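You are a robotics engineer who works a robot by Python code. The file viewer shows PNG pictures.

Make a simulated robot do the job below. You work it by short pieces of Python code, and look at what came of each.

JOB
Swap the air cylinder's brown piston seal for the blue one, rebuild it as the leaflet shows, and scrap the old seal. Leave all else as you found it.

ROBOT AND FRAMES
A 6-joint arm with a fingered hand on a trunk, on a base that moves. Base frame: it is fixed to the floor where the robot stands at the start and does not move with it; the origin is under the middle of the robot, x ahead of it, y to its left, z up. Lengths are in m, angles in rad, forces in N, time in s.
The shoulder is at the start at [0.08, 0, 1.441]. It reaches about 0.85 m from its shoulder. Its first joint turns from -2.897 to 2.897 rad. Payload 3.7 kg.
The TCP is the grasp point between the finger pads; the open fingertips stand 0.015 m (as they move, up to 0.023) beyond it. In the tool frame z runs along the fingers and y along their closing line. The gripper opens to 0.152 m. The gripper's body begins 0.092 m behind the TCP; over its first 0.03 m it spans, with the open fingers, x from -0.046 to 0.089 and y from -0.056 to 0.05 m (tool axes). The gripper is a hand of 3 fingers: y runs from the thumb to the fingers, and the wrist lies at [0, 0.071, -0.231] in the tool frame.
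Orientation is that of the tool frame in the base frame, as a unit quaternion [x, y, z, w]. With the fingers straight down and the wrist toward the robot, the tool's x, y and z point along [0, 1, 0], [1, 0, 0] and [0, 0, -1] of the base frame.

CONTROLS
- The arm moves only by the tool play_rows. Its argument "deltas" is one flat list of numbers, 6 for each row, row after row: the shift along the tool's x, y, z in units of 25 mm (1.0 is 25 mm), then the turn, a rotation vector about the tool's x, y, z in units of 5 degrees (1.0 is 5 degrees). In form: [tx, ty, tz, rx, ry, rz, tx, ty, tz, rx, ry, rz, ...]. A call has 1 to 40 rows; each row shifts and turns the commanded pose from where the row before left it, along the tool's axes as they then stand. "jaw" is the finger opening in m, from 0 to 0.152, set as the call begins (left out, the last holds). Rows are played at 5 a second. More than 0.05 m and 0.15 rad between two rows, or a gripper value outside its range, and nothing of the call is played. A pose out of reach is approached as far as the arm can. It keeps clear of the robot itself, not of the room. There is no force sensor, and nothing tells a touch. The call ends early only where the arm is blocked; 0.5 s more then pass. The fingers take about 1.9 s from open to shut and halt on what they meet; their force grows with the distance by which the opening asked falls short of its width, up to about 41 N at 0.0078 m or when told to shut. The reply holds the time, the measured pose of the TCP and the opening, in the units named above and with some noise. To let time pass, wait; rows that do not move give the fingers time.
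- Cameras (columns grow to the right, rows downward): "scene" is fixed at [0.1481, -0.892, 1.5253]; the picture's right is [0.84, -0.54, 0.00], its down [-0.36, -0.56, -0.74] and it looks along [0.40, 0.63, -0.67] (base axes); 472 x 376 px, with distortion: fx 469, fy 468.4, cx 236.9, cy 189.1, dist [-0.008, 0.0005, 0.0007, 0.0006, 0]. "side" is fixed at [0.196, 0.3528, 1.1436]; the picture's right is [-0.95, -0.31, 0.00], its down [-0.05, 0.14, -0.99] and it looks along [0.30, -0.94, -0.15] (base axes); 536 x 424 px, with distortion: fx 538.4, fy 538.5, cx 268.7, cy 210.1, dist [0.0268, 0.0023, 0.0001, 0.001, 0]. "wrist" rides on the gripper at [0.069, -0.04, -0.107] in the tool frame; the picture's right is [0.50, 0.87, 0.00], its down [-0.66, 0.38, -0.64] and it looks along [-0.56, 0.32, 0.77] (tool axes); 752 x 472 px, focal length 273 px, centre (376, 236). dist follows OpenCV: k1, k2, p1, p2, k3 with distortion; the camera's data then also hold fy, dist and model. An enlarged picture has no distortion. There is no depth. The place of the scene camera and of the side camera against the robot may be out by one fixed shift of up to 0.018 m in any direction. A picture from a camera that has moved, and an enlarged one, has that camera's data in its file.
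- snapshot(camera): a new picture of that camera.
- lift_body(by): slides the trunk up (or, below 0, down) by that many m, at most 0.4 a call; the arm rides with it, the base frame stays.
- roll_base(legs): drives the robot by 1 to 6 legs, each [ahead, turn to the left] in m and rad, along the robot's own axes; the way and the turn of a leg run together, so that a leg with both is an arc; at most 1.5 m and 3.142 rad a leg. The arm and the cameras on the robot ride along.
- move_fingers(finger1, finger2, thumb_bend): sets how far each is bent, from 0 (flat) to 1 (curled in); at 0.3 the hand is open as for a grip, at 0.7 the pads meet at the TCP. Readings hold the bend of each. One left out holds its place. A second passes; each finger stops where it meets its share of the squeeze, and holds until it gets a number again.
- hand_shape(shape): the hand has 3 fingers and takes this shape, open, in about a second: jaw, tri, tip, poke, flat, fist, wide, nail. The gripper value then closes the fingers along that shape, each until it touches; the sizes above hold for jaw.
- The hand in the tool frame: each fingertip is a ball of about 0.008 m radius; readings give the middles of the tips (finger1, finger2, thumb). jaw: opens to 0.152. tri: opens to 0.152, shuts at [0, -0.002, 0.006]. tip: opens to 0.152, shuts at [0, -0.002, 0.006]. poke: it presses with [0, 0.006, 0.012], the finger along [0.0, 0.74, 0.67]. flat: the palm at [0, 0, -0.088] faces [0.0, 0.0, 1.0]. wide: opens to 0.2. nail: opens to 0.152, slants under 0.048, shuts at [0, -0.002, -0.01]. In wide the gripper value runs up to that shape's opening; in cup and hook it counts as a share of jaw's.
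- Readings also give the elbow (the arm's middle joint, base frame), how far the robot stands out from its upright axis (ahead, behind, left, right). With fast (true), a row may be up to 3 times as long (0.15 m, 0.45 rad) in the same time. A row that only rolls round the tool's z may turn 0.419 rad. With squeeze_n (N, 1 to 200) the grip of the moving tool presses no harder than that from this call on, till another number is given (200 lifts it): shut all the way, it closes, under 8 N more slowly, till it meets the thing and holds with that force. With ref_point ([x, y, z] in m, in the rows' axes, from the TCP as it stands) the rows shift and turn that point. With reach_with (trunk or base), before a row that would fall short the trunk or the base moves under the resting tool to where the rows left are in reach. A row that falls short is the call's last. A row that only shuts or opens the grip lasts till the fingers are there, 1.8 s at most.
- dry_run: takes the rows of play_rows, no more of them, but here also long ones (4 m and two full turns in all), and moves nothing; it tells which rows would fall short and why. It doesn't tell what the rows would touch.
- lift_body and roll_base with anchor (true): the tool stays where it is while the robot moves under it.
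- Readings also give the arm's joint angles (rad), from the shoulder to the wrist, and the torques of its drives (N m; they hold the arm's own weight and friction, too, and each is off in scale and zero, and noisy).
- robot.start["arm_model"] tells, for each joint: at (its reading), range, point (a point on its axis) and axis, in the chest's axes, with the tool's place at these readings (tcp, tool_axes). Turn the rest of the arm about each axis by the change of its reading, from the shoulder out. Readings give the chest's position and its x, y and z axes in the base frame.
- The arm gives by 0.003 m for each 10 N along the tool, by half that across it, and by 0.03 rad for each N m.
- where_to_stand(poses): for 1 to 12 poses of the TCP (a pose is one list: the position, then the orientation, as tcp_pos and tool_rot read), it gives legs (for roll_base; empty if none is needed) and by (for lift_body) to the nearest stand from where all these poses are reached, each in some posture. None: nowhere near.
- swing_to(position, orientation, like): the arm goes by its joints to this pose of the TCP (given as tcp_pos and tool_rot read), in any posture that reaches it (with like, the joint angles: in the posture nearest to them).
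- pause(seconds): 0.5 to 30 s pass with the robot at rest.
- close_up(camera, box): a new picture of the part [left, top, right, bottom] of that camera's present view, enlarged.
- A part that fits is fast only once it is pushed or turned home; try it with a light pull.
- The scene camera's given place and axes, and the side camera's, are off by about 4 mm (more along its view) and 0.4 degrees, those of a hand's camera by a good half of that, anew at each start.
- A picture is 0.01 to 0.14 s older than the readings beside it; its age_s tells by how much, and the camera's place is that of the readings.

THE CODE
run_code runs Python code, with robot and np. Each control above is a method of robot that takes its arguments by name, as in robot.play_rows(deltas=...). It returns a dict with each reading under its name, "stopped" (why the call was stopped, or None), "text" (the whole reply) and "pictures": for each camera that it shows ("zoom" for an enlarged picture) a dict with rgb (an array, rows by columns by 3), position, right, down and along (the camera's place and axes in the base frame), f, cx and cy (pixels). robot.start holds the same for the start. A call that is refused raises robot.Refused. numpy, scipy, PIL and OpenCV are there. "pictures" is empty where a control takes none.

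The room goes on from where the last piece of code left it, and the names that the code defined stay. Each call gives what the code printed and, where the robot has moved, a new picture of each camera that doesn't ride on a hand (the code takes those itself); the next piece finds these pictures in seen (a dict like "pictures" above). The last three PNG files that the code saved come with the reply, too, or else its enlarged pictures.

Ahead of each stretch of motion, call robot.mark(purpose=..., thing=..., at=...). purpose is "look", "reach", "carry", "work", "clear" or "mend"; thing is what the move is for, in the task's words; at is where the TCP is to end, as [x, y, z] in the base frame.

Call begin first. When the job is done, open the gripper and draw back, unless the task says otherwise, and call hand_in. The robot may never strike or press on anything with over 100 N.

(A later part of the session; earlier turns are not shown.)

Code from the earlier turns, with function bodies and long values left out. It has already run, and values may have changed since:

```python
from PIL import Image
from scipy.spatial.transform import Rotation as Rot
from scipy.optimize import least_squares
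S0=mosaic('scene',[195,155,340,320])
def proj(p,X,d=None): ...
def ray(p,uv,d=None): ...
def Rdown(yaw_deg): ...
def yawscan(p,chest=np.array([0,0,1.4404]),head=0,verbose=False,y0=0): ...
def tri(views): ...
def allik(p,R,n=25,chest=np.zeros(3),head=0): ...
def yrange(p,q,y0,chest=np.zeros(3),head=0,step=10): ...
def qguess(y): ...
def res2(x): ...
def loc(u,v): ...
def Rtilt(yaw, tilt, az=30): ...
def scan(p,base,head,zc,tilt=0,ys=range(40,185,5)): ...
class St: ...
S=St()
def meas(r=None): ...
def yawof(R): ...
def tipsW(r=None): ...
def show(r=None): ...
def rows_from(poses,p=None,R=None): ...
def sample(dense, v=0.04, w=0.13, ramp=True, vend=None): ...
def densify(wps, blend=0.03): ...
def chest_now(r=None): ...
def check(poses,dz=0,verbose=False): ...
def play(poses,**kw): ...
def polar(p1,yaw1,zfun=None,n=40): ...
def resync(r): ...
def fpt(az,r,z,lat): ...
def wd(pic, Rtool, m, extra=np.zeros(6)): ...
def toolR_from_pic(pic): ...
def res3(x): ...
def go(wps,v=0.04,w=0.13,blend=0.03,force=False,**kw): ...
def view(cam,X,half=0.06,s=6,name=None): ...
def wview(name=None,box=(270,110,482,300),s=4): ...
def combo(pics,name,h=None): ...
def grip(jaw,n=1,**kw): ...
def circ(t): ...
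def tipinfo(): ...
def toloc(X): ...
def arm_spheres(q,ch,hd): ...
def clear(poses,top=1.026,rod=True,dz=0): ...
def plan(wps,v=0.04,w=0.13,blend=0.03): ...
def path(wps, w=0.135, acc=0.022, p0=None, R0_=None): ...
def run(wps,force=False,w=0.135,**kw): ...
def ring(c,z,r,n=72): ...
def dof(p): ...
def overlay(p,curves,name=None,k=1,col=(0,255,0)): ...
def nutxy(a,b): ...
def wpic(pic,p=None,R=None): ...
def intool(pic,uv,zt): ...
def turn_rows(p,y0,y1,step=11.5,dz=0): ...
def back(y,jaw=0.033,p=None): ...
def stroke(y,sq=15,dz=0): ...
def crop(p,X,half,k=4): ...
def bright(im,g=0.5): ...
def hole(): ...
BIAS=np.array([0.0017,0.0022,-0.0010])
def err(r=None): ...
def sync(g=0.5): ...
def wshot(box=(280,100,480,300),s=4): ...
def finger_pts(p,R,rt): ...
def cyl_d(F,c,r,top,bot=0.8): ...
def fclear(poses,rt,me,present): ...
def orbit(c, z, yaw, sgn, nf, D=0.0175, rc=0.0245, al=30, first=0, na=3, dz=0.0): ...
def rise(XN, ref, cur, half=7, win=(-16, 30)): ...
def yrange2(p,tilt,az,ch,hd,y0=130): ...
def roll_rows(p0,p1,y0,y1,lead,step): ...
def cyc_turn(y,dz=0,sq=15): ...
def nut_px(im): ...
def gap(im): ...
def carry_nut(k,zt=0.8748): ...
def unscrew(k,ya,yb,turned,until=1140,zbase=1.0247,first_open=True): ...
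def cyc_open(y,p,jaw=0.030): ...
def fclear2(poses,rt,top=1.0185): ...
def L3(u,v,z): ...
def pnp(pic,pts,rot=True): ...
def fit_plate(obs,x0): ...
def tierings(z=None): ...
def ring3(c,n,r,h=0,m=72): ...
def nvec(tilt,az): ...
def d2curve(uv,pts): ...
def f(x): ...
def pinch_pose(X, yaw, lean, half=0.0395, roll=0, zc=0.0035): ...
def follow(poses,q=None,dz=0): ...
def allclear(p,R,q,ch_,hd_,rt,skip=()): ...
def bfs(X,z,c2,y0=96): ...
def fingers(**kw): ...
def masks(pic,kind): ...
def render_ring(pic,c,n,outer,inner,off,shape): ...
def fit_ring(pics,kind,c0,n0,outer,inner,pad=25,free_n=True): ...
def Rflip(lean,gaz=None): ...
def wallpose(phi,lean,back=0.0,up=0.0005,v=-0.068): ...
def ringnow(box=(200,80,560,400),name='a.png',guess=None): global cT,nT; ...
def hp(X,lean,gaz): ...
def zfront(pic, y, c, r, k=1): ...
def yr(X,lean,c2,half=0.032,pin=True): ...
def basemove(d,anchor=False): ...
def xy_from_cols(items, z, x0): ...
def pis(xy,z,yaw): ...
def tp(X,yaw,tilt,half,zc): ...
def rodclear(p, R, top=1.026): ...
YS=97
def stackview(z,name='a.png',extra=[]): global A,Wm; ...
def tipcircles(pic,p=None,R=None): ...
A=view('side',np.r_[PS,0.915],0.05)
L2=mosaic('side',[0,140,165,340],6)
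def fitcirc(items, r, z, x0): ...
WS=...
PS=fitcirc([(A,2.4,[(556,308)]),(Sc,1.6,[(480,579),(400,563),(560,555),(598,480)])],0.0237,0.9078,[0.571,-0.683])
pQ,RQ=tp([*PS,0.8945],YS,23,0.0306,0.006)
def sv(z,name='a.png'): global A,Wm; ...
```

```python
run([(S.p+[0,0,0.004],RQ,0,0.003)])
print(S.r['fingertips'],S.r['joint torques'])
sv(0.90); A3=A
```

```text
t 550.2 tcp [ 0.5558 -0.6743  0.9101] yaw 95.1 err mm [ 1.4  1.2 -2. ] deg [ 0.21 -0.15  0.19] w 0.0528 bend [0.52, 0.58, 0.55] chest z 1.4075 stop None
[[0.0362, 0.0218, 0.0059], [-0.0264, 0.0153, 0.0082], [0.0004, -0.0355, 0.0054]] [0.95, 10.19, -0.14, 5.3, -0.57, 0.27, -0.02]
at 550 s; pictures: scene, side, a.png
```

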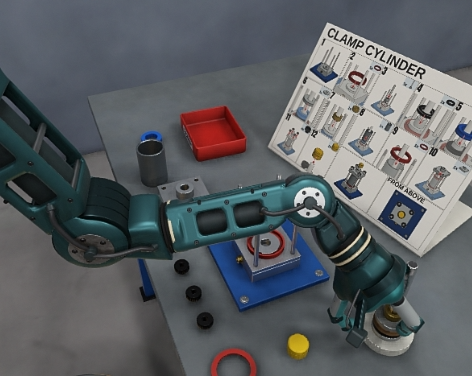

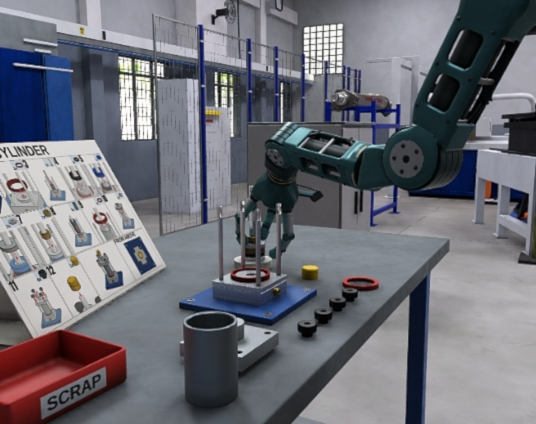

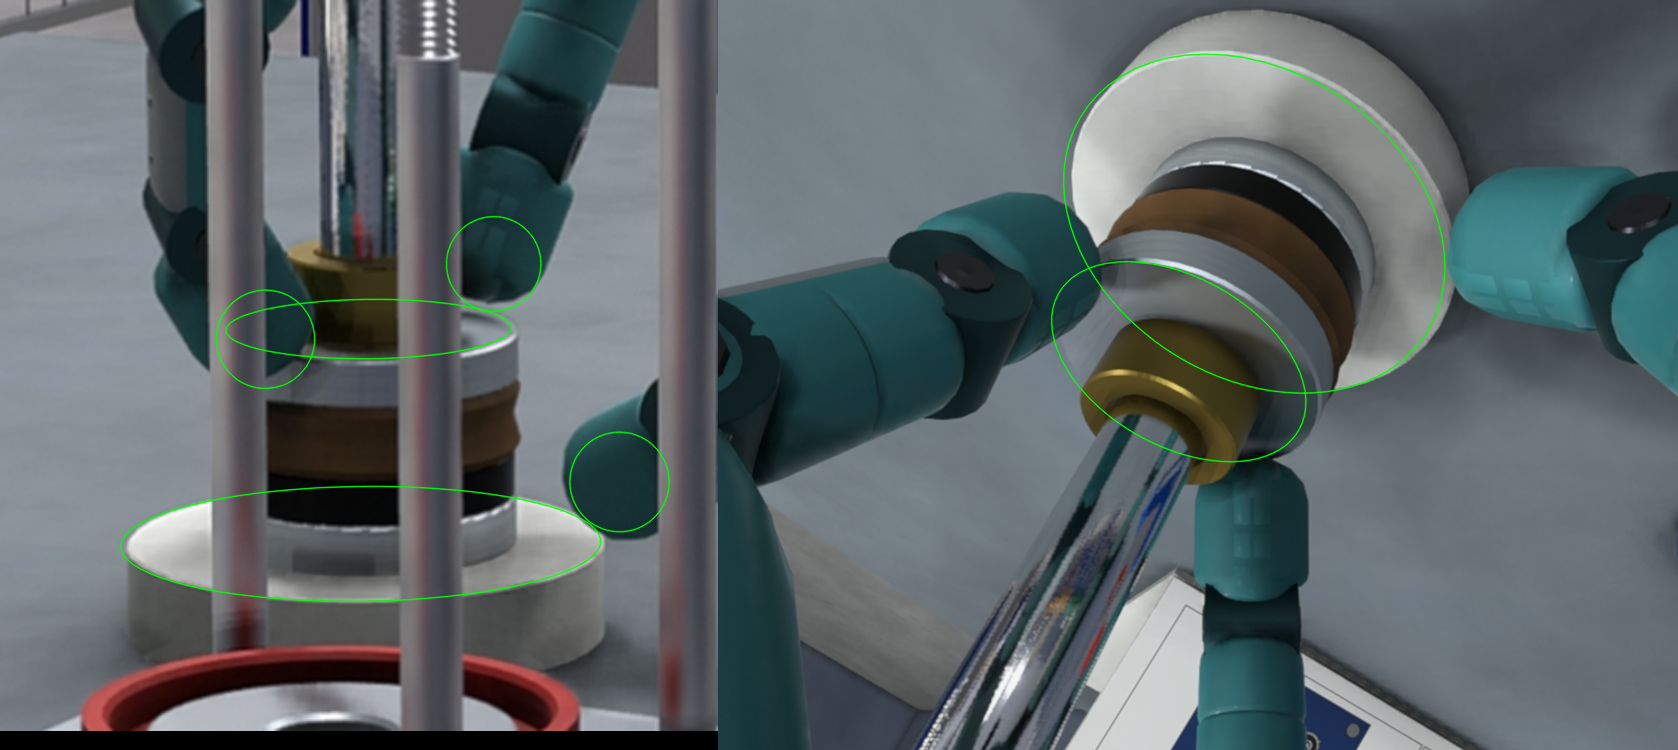

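```python
for i,(p,R,r) in enumerate(S.log):
    t=r['time_s']
    if t<40 or t>470:
        print(i,t,p.round(4),((np.array(r['tcp_pos'])-BIAS-p)*1000).round(1),r['gripper_width'],r['joint torques'],[a[2] for a in r['fingertips']])
```

```text
0 6.0 [0.575 0.08  1.15 ] [-2.3 -1.2  2.4] 0.0555 [0.96, 15.03, -0.26, 4.74, -0.26, 0.45, 0.14] [0.005, 0.0054, 0.0061]
1 17.4 [ 0.4975 -0.458   1.06  ] [ 0.5 -0.3  0.6] 0.0555 [0.06, 14.04, -0.2, 5.48, -0.48, 0.51, 0.17] [0.005, 0.0054, 0.0061]
2 19.7 [ 0.4975 -0.458   1.06  ] [-0.9  0.1 -1.1] 0.0284 [-0.34, 15.06, -0.17, 6.35, -0.56, 0.43, 0.03] [0.006, 0.0047, 0.0068]
3 22.2 [ 0.4965 -0.4582  1.115 ] [-0.3  0.1 -0.3] 0.0269 [0.46, 14.16, -0.19, 5.01, -0.32, 0.56, 0.11] [0.0051, 0.004, 0.0052]
4 25.1 [ 0.4356 -0.6296  0.875 ] [ 0.  -0.6 -0.5] 0.0262 [0.54, 13.23, -0.02, 5.43, -0.34, 0.36, 0.09] [0.0051, 0.0054, 0.0046]
5 26.0 [ 0.4356 -0.6296  0.871 ] [0.3 1.3 0.3] 0.0258 [0.48, 13.36, -0.03, 5.52, -0.25, 0.36, 0.13] [0.0051, 0.0054, 0.0046]
6 27.4 [ 0.4356 -0.6296  0.871 ] [0.1 1.5 0.2] 0.0443 [0.42, 13.79, -0.04, 5.0, -0.33, 0.42, 0.12] [0.0054, 0.0062, 0.0058]
7 28.5 [ 0.4356 -0.6296  0.93  ] [-0.3 -1.4 -1.2] 0.0452 [0.77, 13.95, -0.28, 5.35, -0.32, 0.58, 0.08] [0.0061, 0.0059, 0.0068]
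8 30.6 [ 0.5243 -0.4985  1.048 ] [-1.7  0.6  1.2] 0.0338 [0.61, 16.17, -0.03, 5.52, -0.42, 0.41, 0.17] [0.0059, 0.0061, 0.006]
9 31.5 [ 0.525  -0.5011  1.0255] [-0.6  0.4  0.9] 0.0338 [0.19, 15.38, -0.05, 5.5, -0.57, 0.23, 0.1] [0.0059, 0.0061, 0.006]
10 31.9 [ 0.5245 -0.5004  1.0255] [1.3 1.1 1.5] 0.0338 [0.13, 15.72, 0.04, 5.39, -0.59, 0.21, 0.1] [0.0059, 0.0061, 0.006]
11 33.0 [ 0.5245 -0.5004  1.0255] [1.1 1.1 1.4] 0.0205 [0.3, 15.79, -0.22, 5.64, -0.52, 0.35, 0.12] [0.0061, 0.007, 0.0063]
12 34.6 [ 0.5245 -0.5004  1.0255] [0.8 0.8 1.8] 0.021 [0.7, 13.22, -0.13, 5.35, 0.11, 0.69, 0.1] [0.0061, 0.007, 0.0055]
13 37.0 [ 0.5245 -0.5004  1.0255] [ 0.3 -0.4 -0.7] 0.0337 [0.2, 16.27, -0.01, 5.03, -0.61, 0.23, 0.14] [0.0057, 0.0059, 0.0064]
14 39.4 [ 0.5245 -0.5004  1.0275] [ 0.7 -1.4 -1.7] 0.0203 [0.88, 15.56, -0.08, 6.87, -0.18, 0.54, 0.02] [0.0057, 0.0066, 0.0056]
232 470.2 [ 0.3386 -0.523   0.8899] [-0.4 -0.4 -1.4] 0.0658 [-0.07, 10.94, -0.29, 5.05, -0.49, 0.05, 0.11] [0.0074, 0.0106, 0.0116]
233 473.0 [ 0.3528 -0.5094  0.893 ] [-1.2 -1.2  0.5] 0.0658 [0.46, 13.98, -0.02, 4.87, -0.49, 0.04, 0.1] [0.0074, 0.0106, 0.0116]
234 475.2 [ 0.3693 -0.5111  0.8964] [-0.7 -1.1 -0.5] 0.0623 [0.33, 13.45, -0.17, 4.93, -0.4, 0.22, 0.1] [0.0074, 0.0106, 0.0118]
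235 477.2 [ 0.3871 -0.5157  0.8897] [ 1.1 -0.9  0.1] 0.0612 [0.1, 12.54, -0.23, 5.39, -0.5, 0.26, 0.19] [0.0074, 0.0103, 0.0124]
236 479.9 [ 0.3093 -0.6131  0.8874] [-1.3 -0.9  0.2] 0.0613 [1.23, 14.3, -0.25, 4.76, -0.51, 0.12, 0.01] [0.0074, 0.0103, 0.0124]
237 480.5 [ 0.3093 -0.6131  0.8844] [-1.9  0.3 -0.4] 0.0612 [0.55, 14.83, 0.02, 4.62, -0.52, 0.11, 0.09] [0.0074, 0.0103, 0.0124]
238 484.8 [ 0.3193 -0.6131  0.96  ] [0.8 1.5 0.2] 0.0998 [0.32, 11.24, 0.05, 5.37, -0.31, 0.58, 0.18] [0.0062, 0.0051, 0.0053]
239 487.9 [ 0.4973 -0.4553  1.04  ] [-2.9 -0.2  0.8] 0.0656 [0.28, 14.77, -0.06, 5.68, -0.28, 0.64, 0.13] [0.0053, 0.0053, 0.0058]
240 489.3 [ 0.4973 -0.4553  0.9775] [-1.2  1.7 -1.6] 0.0656 [0.68, 14.66, 0.04, 5.65, -0.28, 0.58, 0.13] [0.0053, 0.0053, 0.0058]
241 490.4 [ 0.4973 -0.4553  0.9775] [-1.2  2.1 -1.2] 0.0594 [0.42, 15.29, -0.17, 5.51, -0.42, 0.49, 0.06] [0.0063, 0.0057, 0.0058]
242 492.5 [ 0.4973 -0.4553  1.0475] [-2.1  0.1 -1. ] 0.0552 [-0.03, 16.46, -0.1, 5.77, -0.32, 0.61, 0.1] [0.0063, 0.0057, 0.0058]
243 497.4 [ 0.4286 -0.1404  0.9325] [-2.6 -0.3  0.4] 0.0556 [0.15, 14.55, -0.15, 6.09, -0.59, 0.27, 0.11] [0.0055, 0.0056, 0.0058]
244 498.1 [ 0.4286 -0.1404  0.9295] [-2.3 -1.1  0.4] 0.0556 [0.14, 14.55, -0.47, 5.79, -0.57, 0.33, 0.15] [0.0055, 0.0056, 0.0058]
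245 500.8 [ 0.4086 -0.2004  1.1   ] [-1.2 -2.7  0.9] 0.076 [0.1, 14.03, -0.16, 4.51, -0.42, 0.43, 0.11] [0.0057, 0.0058, 0.0065]
246 505.9 [ 0.4966 -0.4587  1.088 ] [ 0.3 -3.  -0.3] 0.0309 [0.5, 12.03, -0.19, 4.2, -0.25, 0.57, 0.07] [0.0063, 0.0052, 0.0056]
247 507.0 [ 0.4964 -0.4578  1.048 ] [ 1.  -0.2 -1.5] 0.0309 [0.66, 10.69, -0.09, 4.39, -0.18, 0.67, 0.16] [0.0061, 0.0054, 0.0056]
248 508.3 [ 0.4964 -0.4578  1.048 ] [ 1.2 -0.3 -1.6] 0.0099 [0.27, 10.83, -0.09, 4.31, -0.19, 0.74, 0.13] [0.0066, 0.0065, 0.007]
249 509.7 [ 0.4964 -0.4578  1.086 ] [ 2.6 -0.4 -2. ] 0.0102 [0.8, 13.35, -0.27, 4.61, -0.3, 0.82, 0.12] [0.0064, 0.0047, 0.005]
250 514.5 [ 0.5733 -0.7066  1.034 ] [ 2.4 -0.4 -2.3] 0.0102 [0.42, 18.24, -0.18, 6.84, -0.31, 0.81, 0.1] [0.0064, 0.0047, 0.005]
251 515.4 [ 0.5733 -0.7066  1.03  ] [ 2.9 -5.3 -2.5] 0.0105 [0.19, 18.75, -0.06, 6.97, -0.37, 0.87, 0.14] [0.0064, 0.0047, 0.0045]
252 517.1 [ 0.5733 -0.7066  1.0152] [ 1.3 -4.3 -0.8] 0.0105 [0.4, 17.3, 0.06, 6.43, -0.34, 0.65, 0.07] [0.0064, 0.0047, 0.0045]
253 517.8 [ 0.5733 -0.7066  1.0142] [ 1.8 -4.3 -0. ] 0.0105 [0.74, 16.66, -0.13, 5.82, -0.33, 0.51, 0.05] [0.0064, 0.0047, 0.0045]
254 521.3 [ 0.5616 -0.7008  0.9301] [-1.5  1.4 -3.3] 0.0489 [0.08, 11.78, -0.22, 5.85, -0.48, 0.66, 0.19] [0.0058, 0.0057, 0.0062]
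255 523.2 [ 0.5636 -0.7016  0.9169] [-0.3 -0.3 -0.3] 0.0404 [0.44, 12.76, -0.03, 6.08, -0.44, 0.82, 0.19] [0.0058, 0.0058, 0.0054]
256 523.7 [ 0.5636 -0.7016  0.9169] [-0.9 -0.6 -2.6] 0.0404 [0.67, 12.48, 0.17, 5.67, -0.31, 0.82, 0.17] [0.0058, 0.0058, 0.0054]
257 526.6 [ 0.5636 -0.7016  0.9329] [ 1.3 -1.6 -4.2] 0.0334 [0.65, 13.3, -0.27, 5.51, -0.37, 0.81, 0.17] [0.0058, 0.006, 0.0082]
258 528.5 [ 0.5636 -0.7016  0.9219] [-0.2 -0.9 -3.4] 0.039 [0.54, 12.78, 0.14, 5.92, -0.43, 0.81, 0.22] [0.0058, 0.0065, 0.0063]
259 529.1 [ 0.5636 -0.7016  0.9199] [ 0.6 -0.4 -3.5] 0.039 [0.0, 13.12, -0.11, 5.65, -0.45, 0.72, 0.2] [0.0058, 0.0065, 0.0063]
260 531.5 [ 0.5636 -0.7016  0.9319] [-1.2 -1.1 -2.5] 0.0267 [0.0, 12.03, -0.15, 5.4, 0.01, 0.86, 0.21] [0.0058, 0.0094, 0.0083]
261 534.8 [ 0.5637 -0.6939  0.9199] [-1.4 -0.7 -3.7] 0.0457 [0.1, 12.0, -0.23, 5.78, -0.5, 0.63, 0.24] [0.0058, 0.006, 0.0059]
262 537.9 [ 0.5637 -0.6939  0.9259] [-0.6 -1.  -5.6] 0.0182 [0.31, 15.5, 0.07, 7.52, -0.48, 1.26, 0.42] [0.0058, 0.0122, 0.0018]
263 538.7 [ 0.5637 -0.6939  0.9289] [-0.6 -0.2 -4. ] 0.018 [0.17, 14.22, -0.2, 7.56, -0.43, 1.18, 0.36] [0.0058, 0.0122, 0.0018]
264 539.8 [ 0.5637 -0.6939  0.9289] [-0.4  0.3 -1.4] 0.0205 [1.41, 9.71, -0.03, 4.55, -0.69, -0.05, -0.22] [0.0058, 0.0099, 0.0045]
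265 540.3 [ 0.5637 -0.6939  0.9289] [-0.7  0.2 -1.6] 0.0204 [1.27, 10.36, -0.03, 4.22, -0.71, 0.03, -0.14] [0.0058, 0.0095, 0.0045]
266 543.6 [ 0.5544 -0.6755  0.8931] [-0.  -1.2 -2.8] 0.0598 [0.35, 12.25, 0.08, 5.61, -0.41, 0.55, 0.16] [0.0059, 0.0058, 0.0061]
267 546.0 [ 0.5544 -0.6755  0.9021] [-0.6 -1.  -2.4] 0.0502 [-0.07, 12.67, -0.07, 6.09, -0.38, 0.7, 0.17] [0.0059, 0.0067, 0.0062]
268 547.3 [ 0.5544 -0.6755  0.9031] [-0.1 -1.9 -3.9] 0.0508 [0.0, 11.56, -0.01, 5.9, -0.42, 0.68, 0.27] [0.0059, 0.0074, 0.0072]
269 549.3 [ 0.5544 -0.6755  0.9081] [-0.2 -1.  -4.5] 0.0508 [0.24, 14.81, -0.2, 7.48, -0.58, 1.1, 0.27] [0.0059, 0.0093, 0.0076]
270 550.2 [ 0.5544 -0.6755  0.9121] [-0.3 -1.  -1. ] 0.0528 [0.95, 10.19, -0.14, 5.3, -0.57, 0.27, -0.02] [0.0059, 0.0082, 0.0054]
at 550 s; pictures: none, as the robot has not moved
```

```python
a=crop(S0,np.r_[0.577,-0.7063,0.87],150,3) 
L2r=Image.fromarray(L2['rgb']).crop((0,420,420,860)).resize((1260,1320),Image.BICUBIC); L2r.save('b.png')
(a if isinstance(a,Image.Image) else Image.fromarray(a['rgb'] if isinstance(a,dict) else a)).save('a.png')
```

```text
at 550 s; pictures: b.png, a.png
```

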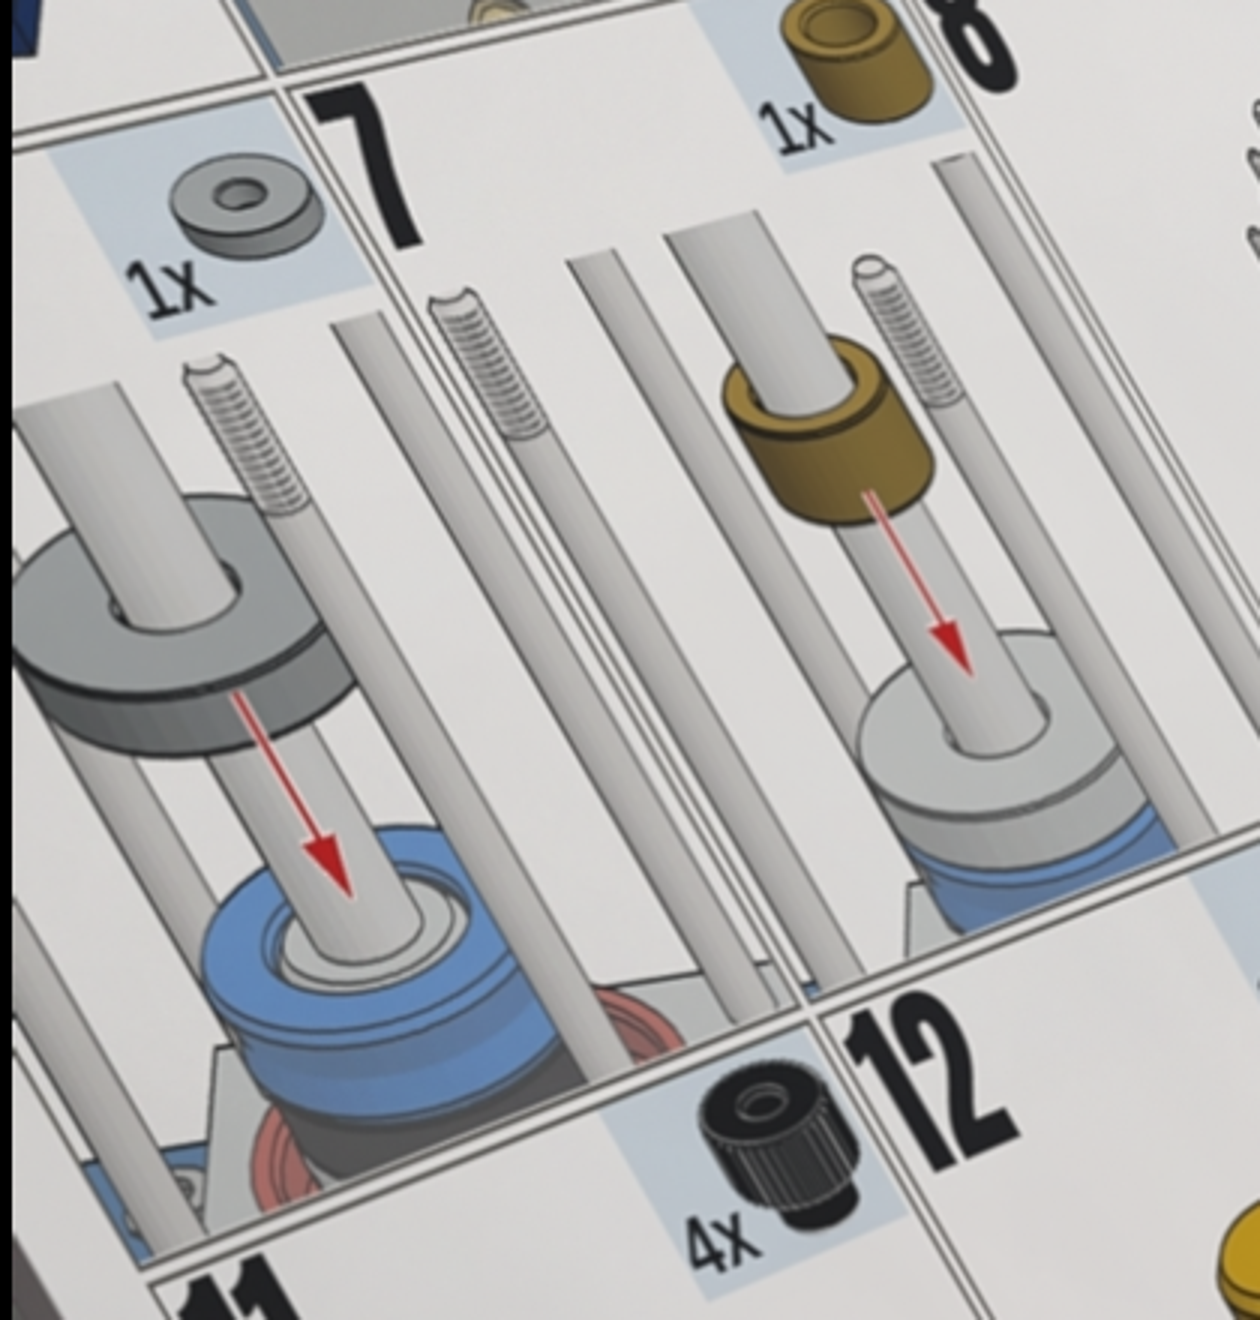

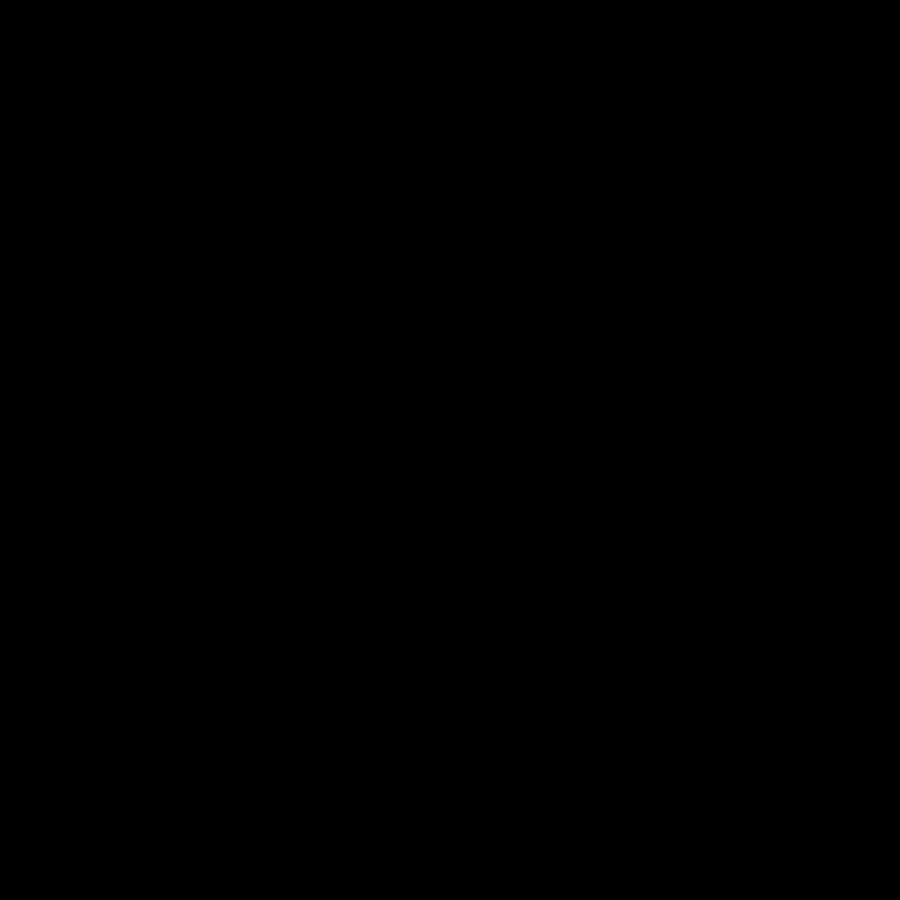

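```python
PS=PS+[-0.001,-0.0003]; WS=WS+[-0.0007,-0.0002]
pQ,RQ=tp([*PS,0.8935],YS,23,0.0295,0.006)
robot.mark(purpose='mend',thing='brown piston seal',at=[float(a) for a in pQ])
fingers(finger2=0.518,thumb_bend=0.518)
run([(pQ,RQ,0,0.007)],squeeze_n=24)
print(S.r['fingertips'],S.r['joint torques'])
sv(0.90)
```

```text
t 551.3 tcp [ 0.5552 -0.6742  0.9083] yaw 95.0 err mm [ 0.8  1.3 -3.8] deg [ 0.23 -0.16  0.08] w 0.0596 bend [0.52, 0.51, 0.51] chest z 1.4074 stop None
tips mm [[36.2, 21.8, 5.9], [-37.2, 22.9, 7.3], [-0.1, -44.7, 6.0]] chord 77.1
t 552.3 tcp [ 0.5547 -0.6756  0.8894] yaw 95.0 err mm [ 0.7  0.5 -3. ] deg [ 0.23 -0.16  0.08] w 0.0596 bend [0.52, 0.51, 0.51] chest z 1.4074 stop None
[[0.0362, 0.0218, 0.0059], [-0.0381, 0.0221, 0.0063], [-0.0001, -0.0447, 0.006]] [0.12, 11.94, -0.15, 5.59, -0.52, 0.74, 0.22]
at 552 s; pictures: scene, side, a.png
```

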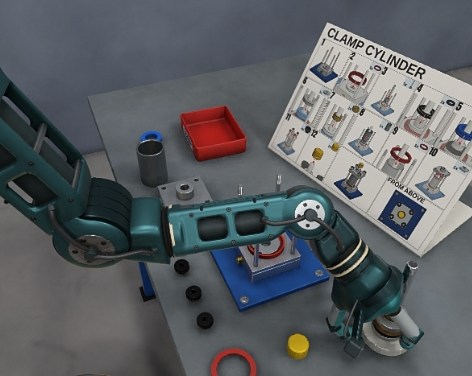

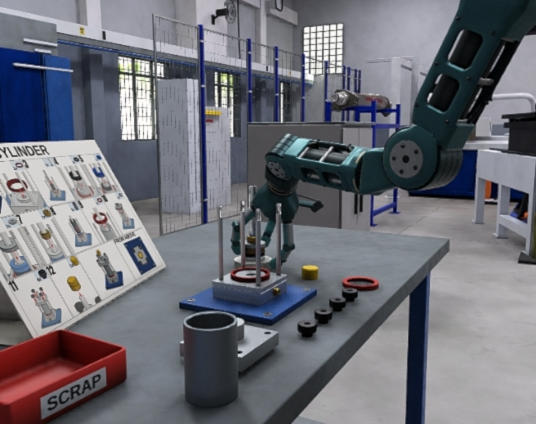

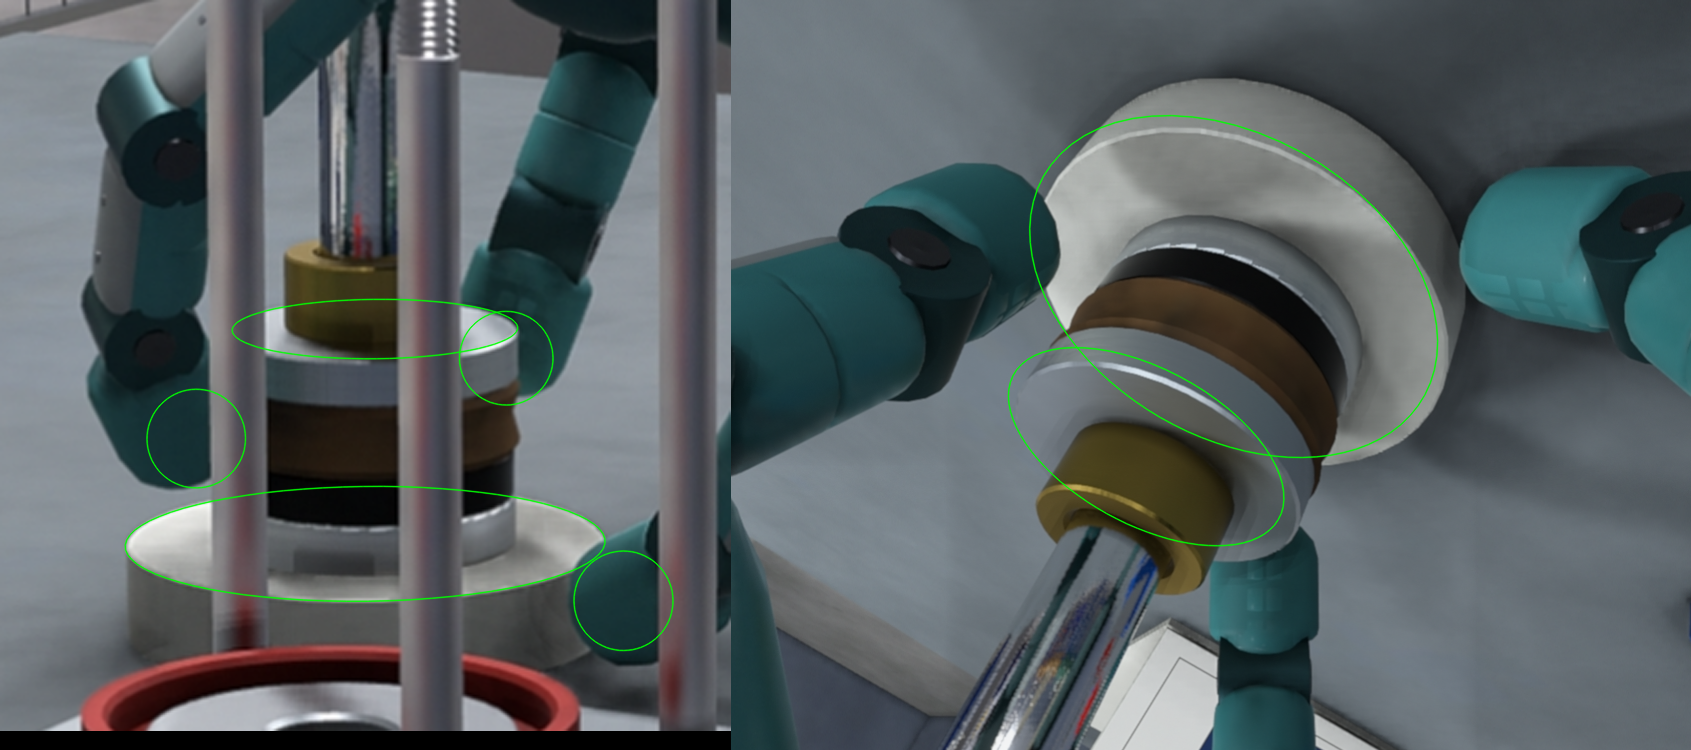

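```python
fingers(finger2=0.64,thumb_bend=0.588)
print(S.r['joint torques'])
sv(0.90); A1=A
```

```text
t 553.6 tcp [ 0.5551 -0.6769  0.8885] yaw 95.0 err mm [ 1.1 -0.8 -3.9] deg [ 0.34 -0.27  0.11] w 0.0462 bend [0.52, 0.52, 0.58] chest z 1.4074 stop None
tips mm [[36.2, 21.8, 5.9], [-34.8, 19.8, 10.4], [0.2, -28.6, 4.4]] chord 60.0
[-0.17, 10.16, -0.03, 4.48, -0.07, 0.47, 0.03]
at 554 s; pictures: scene, side, a.png
```

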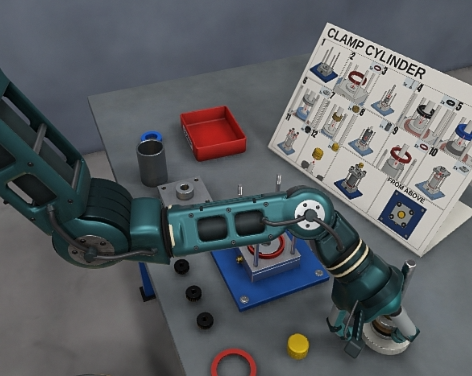

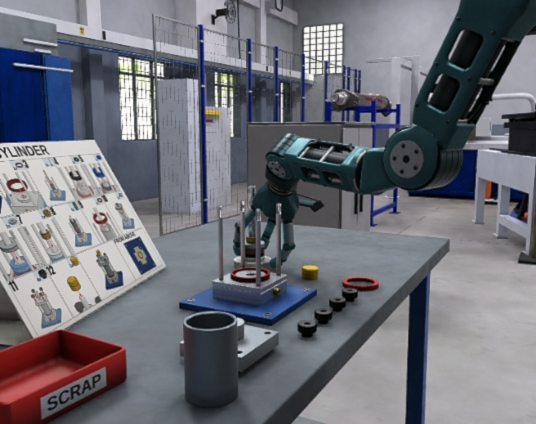

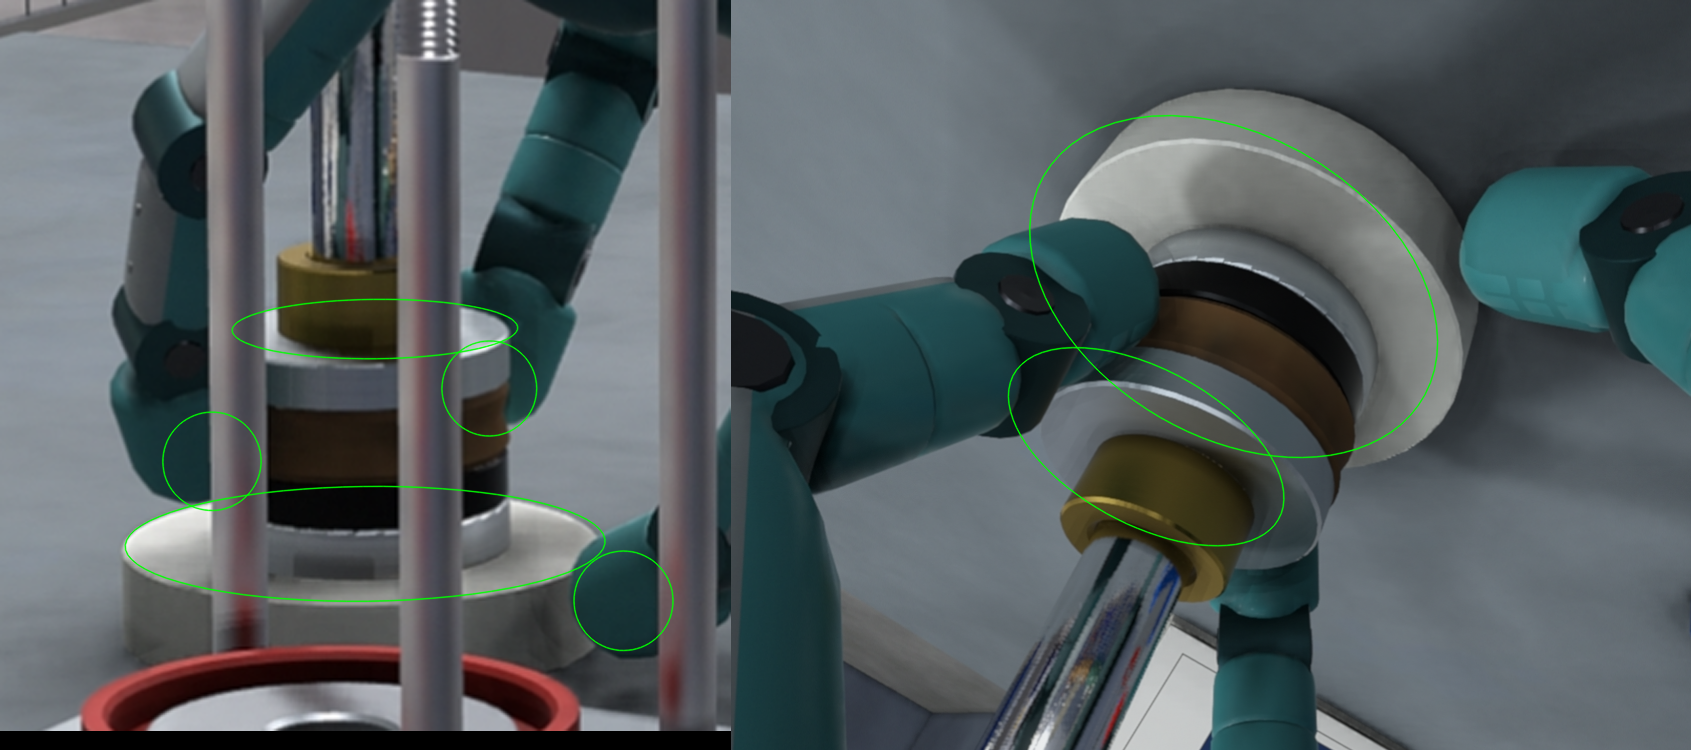

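```python
robot.mark(purpose='carry',thing='brown piston seal with washer and spacer',at=[float(pQ[0]),float(pQ[1]),1.04])
run([(S.p+[0,0,0.006],RQ,0,0.003)])
print(S.r['fingertips'],S.r['joint torques'])
sv(0.90); A2=A
```

```text
t 554.5 tcp [ 0.5544 -0.6764  0.8913] yaw 95.1 err mm [ 0.4 -0.3 -7.1] deg [0.33 0.09 0.07] w 0.0454 bend [0.52, 0.51, 0.59] chest z 1.4075 stop None
[[0.0362, 0.0218, 0.0059], [-0.0366, 0.0208, 0.0108], [-0.0004, -0.027, 0.0039]] [0.16, 14.18, -0.05, 7.18, -0.75, 1.01, 0.32]
at 555 s; pictures: scene, side, a.png
```

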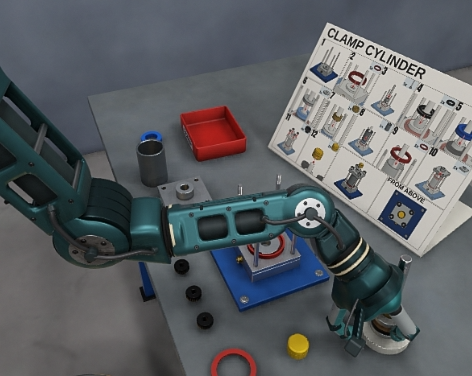

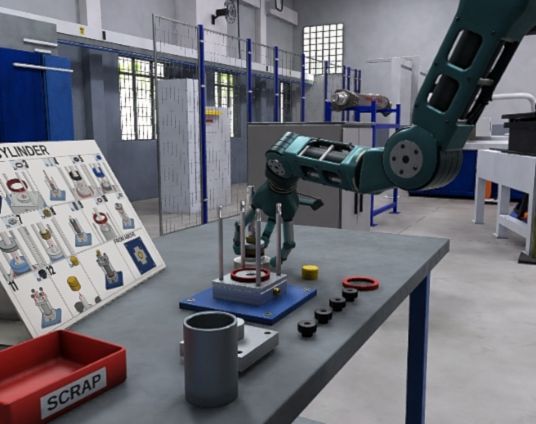

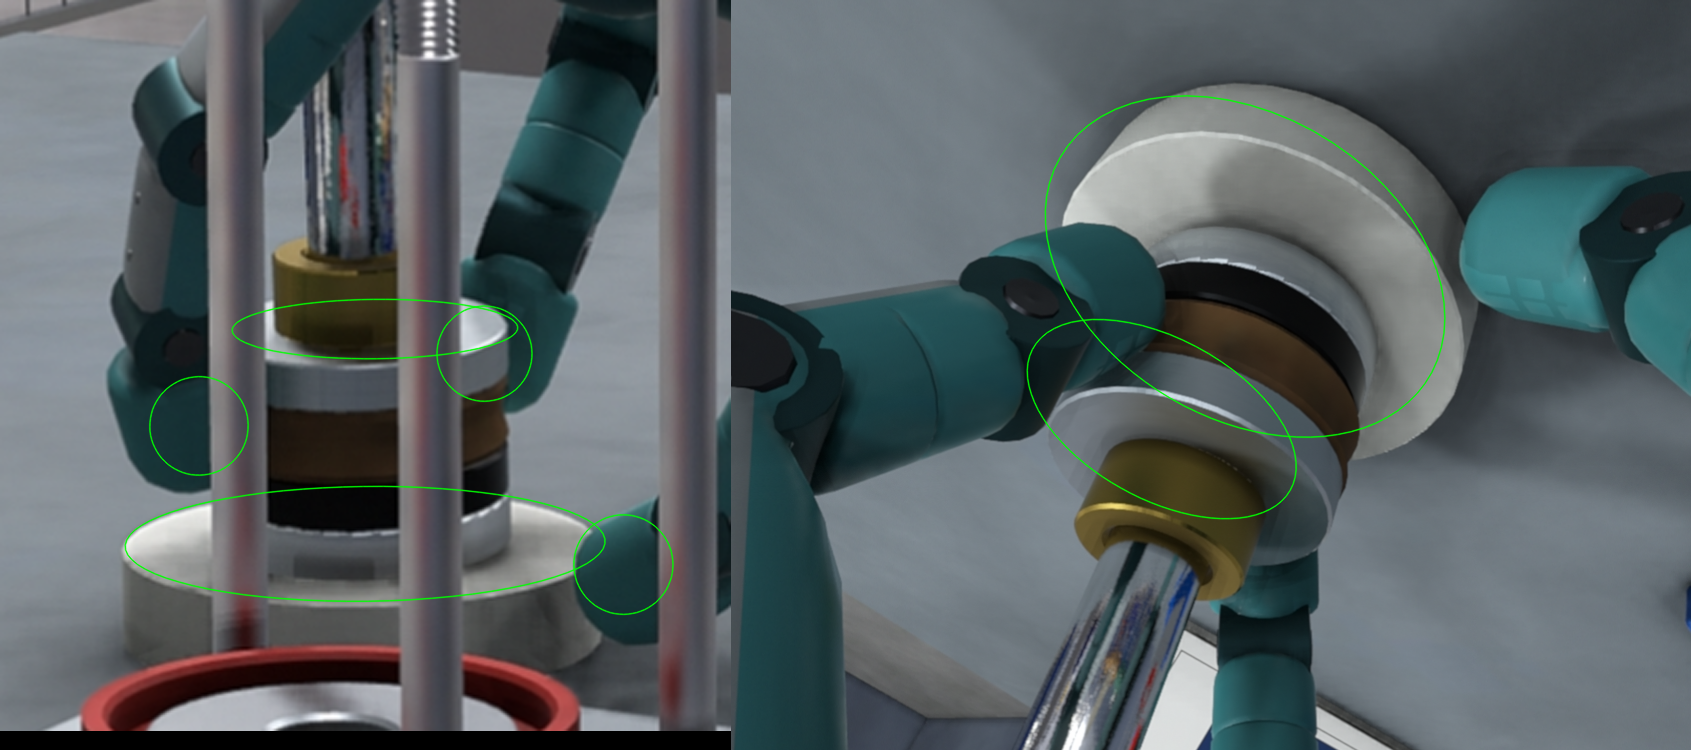

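```python
run([(S.p+[0,0,0.005],RQ,0,0.003)])
print(S.r['fingertips'],S.r['joint torques'])
sv(0.90); A3=A
```

```text
t 555.5 tcp [ 0.5537 -0.6765  0.8995] yaw 95.2 err mm [-0.3 -0.4 -3.9] deg [0.3  0.08 0.19] w 0.045 bend [0.52, 0.51, 0.59] chest z 1.4076 stop None
[[0.0362, 0.0218, 0.0059], [-0.0366, 0.0208, 0.0108], [-0.0004, -0.027, 0.0039]] [0.33, 13.87, -0.16, 7.32, -0.52, 1.07, 0.34]
at 555 s; pictures: scene, side, a.png
```

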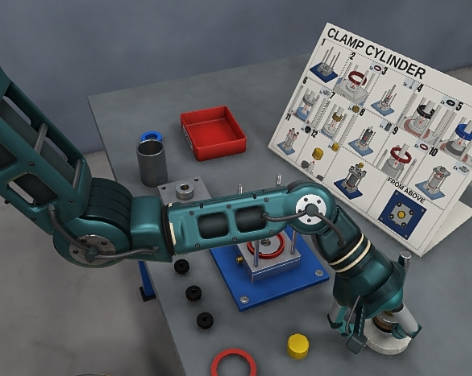

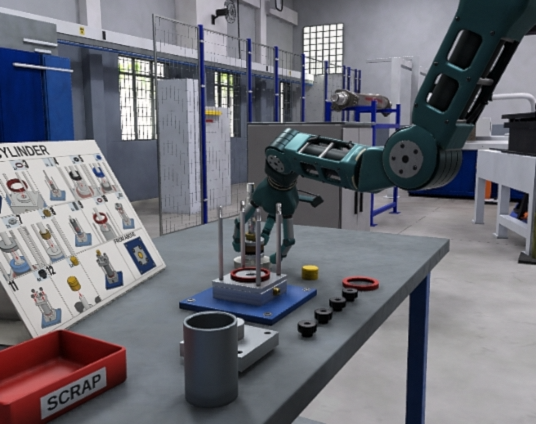

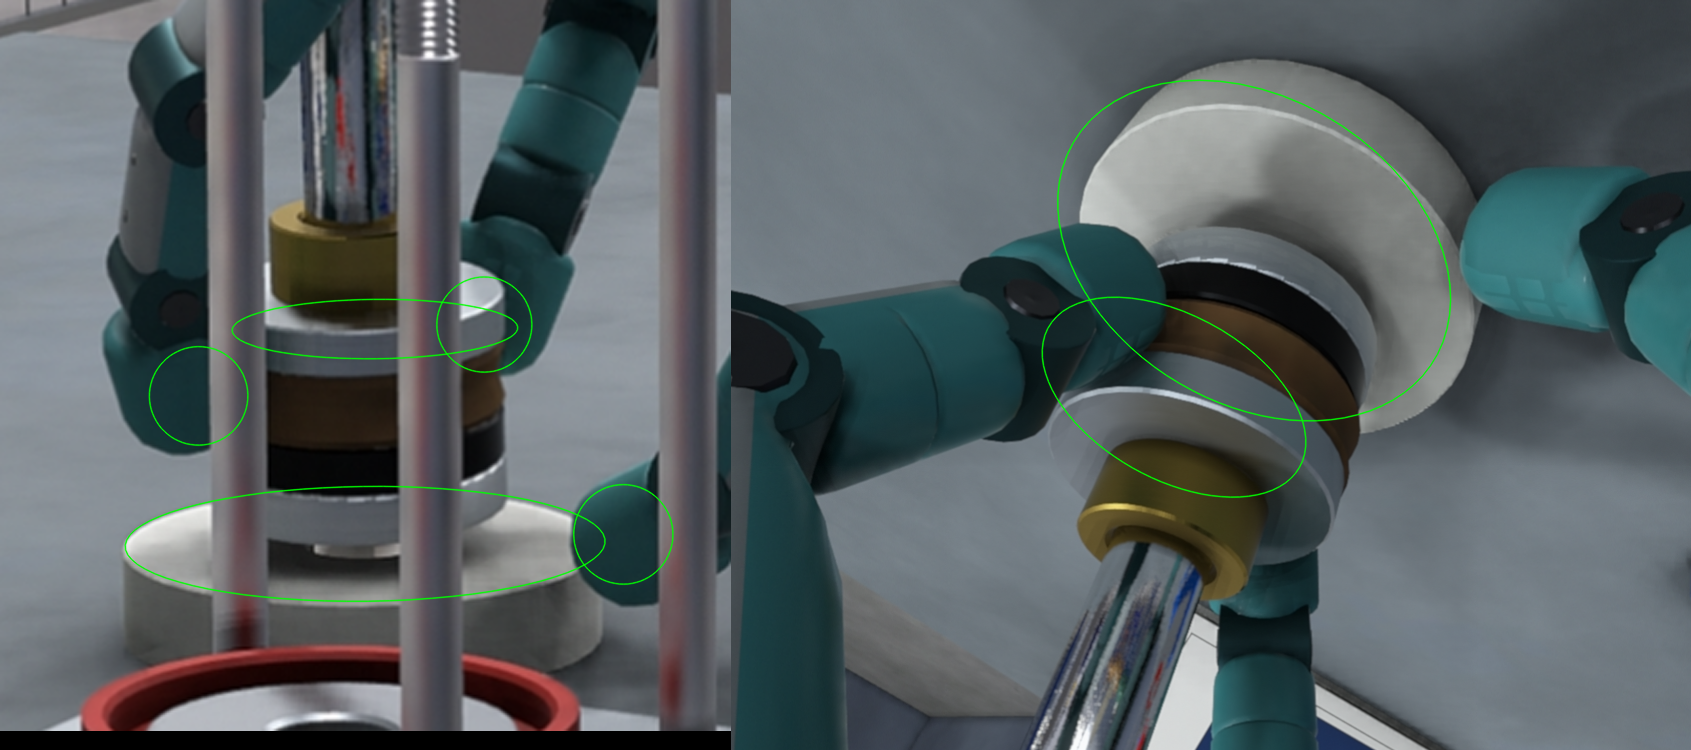

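```python
Xt=np.r_[PS+[0,0.01],1.033]
T1=view('side',Xt,0.03); T2=view('scene',Xt,0.03); T3=view('scene',np.r_[PS,0.89],0.06)
combo([overlay(T1,[ring(Xt[:2],Xt[2],0.0062)],k=4),overlay(T2,[ring(Xt[:2],Xt[2],0.0062)],k=2.5)],'a.png')
overlay(T3,[ring(WS,0.8715,0.04),ring(PS,0.914,0.0237)],'b.png',k=2)
print(T1['rgb'].shape,T2['rgb'].shape)
```

```text
(174, 180, 3) (264, 264, 3)
at 555 s; pictures: a.png, b.png
```

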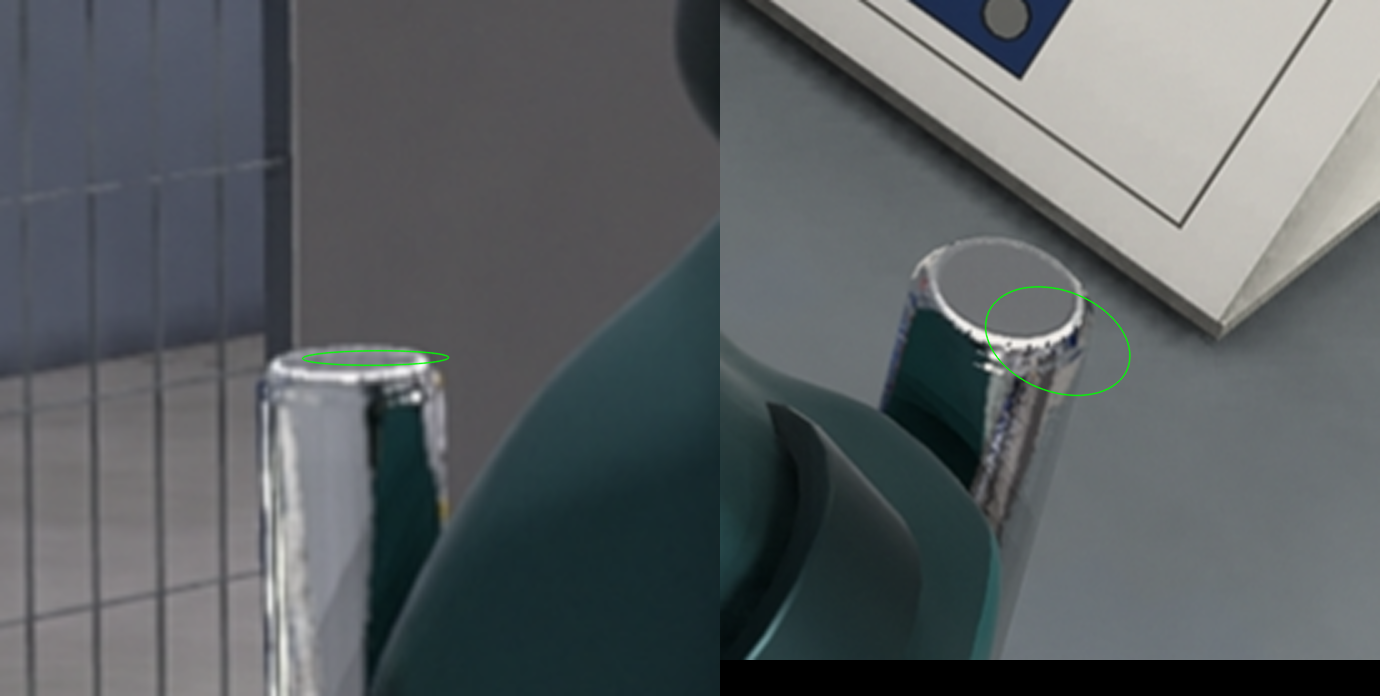

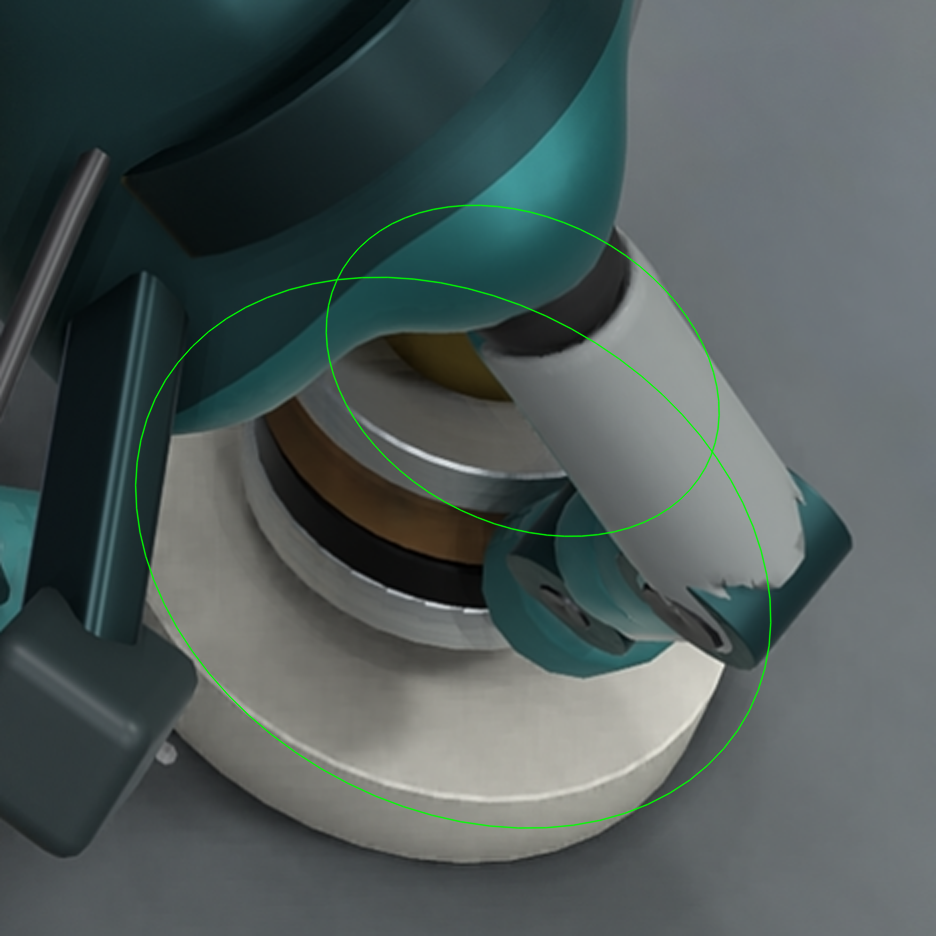

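```python
def tri(items):
    M=np.zeros((3,3)); b=np.zeros(3)
    for pic,k,uv in items:
        c,v=ray(pic,(np.array(uv)+0.5)/k-0.5,dof(pic)); v=v/np.linalg.norm(v); Pm=np.eye(3)-np.outer(v,v); M+=Pm; b+=Pm@c
    return np.linalg.solve(M,b)
XT=tri([(T1,4,(351,358)),(T2,2.5,(288,288))]); print('rod top',XT.round(4))
WSn=fitcirc([(A3,2.1,[(122,556),(602,550)]),(T3,2,[(480,800),(600,790),(330,762),(700,715)])],0.04,0.8715,WS)
def fitc3(items,r,x0,top):
    def f(x):
        o=[]; n=top-x; 
        for pic,k,pts in items:
            X=ring3(x,n,r); X=np.array([np.interp(np.linspace(0,len(X)-1,1500),range(len(X)),X[:,j]) for j in range(3)]).T
            uv=(proj(pic,X,dof(pic))+0.5)*k-0.5; c=uv.mean(0)
            for q in pts:
                d=np.linalg.norm(uv-q,axis=1); i=d.argmin(); o.append(np.sign(np.linalg.norm(np.array(q)-c)-np.linalg.norm(uv[i]-c))*d[i])
        return o
    s=least_squares(f,x0,x_scale=1e-3,diff_step=1e-4); print(s.x.round(4),np.round(s.fun,1)); return s.x
XW=fitc3([(A3,2.1,[(504,292),(350,334),(480,318)]),(T3,2,[(480,472),(400,448),(560,474),(330,392)])],0.0235,np.r_[PS+[0,0.005],0.914],XT)
n=(XT-XW); print('len',np.linalg.norm(n)); n/=np.linalg.norm(n); print('tilt',np.degrees(np.arccos(n[2])),'az',np.degrees(np.arctan2(n[1],n[0])))
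print('axis at stand top',(XW+n*(0.8715-XW[2])/n[2]).round(4),'stub end',(XW-n*0.0477).round(4),'stand',WSn.round(4))
```

```text
rod top [ 0.5707 -0.667   1.0337]
[ 0.5717 -0.6781] [-2.5  1.7 -3.1  3.  -2.4 -0.8]
[ 0.5705 -0.6753  0.9147] [ 2.3 -1.2  4.6 -2.   0.4  0.3 -2.9]
len 0.11923730617424909
tilt 4.017792725557433 az 88.32292451439555
axis at stand top [ 0.5704 -0.6784  0.8715] stub end [ 0.5704 -0.6787  0.8672] stand [ 0.5717 -0.6781]
at 555 s; pictures: none, as the robot has not moved
```

```python
def rot_about(p,R,X,rv):
    Q=Rot.from_rotvec(rv).as_matrix(); return X+Q@(p-X),Q@R
rv=np.cross(n,[0,0,1.]); Xs=XW-n*0.0477
p1,R1=rot_about(S.p,S.R,Xs,rv); p1=p1+[0,0,0.006]
robot.mark(purpose='work',thing='brown piston seal',at=[float(a) for a in p1])
run([(p1,R1,0,0.003)],w=0.03)
print(S.r['fingertips'],S.r['joint torques'])
WS=WSn.copy(); PS=WS+[-0.0013,-0.0005]
sv(0.90); A4=A
```

```text
t 556.5 tcp [ 0.5556 -0.678   0.9049] yaw 95.1 err mm [ 1.7  0.6 -4.5] deg [ 0.27 -0.05  0.24] w 0.0449 bend [0.52, 0.51, 0.59] chest z 1.4076 stop None
[[0.0362, 0.0218, 0.0059], [-0.0366, 0.0208, 0.0108], [-0.0004, -0.027, 0.0039]] [0.73, 14.24, -0.11, 7.56, -0.4, 1.25, 0.4]
at 556 s; pictures: scene, side, a.png
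```

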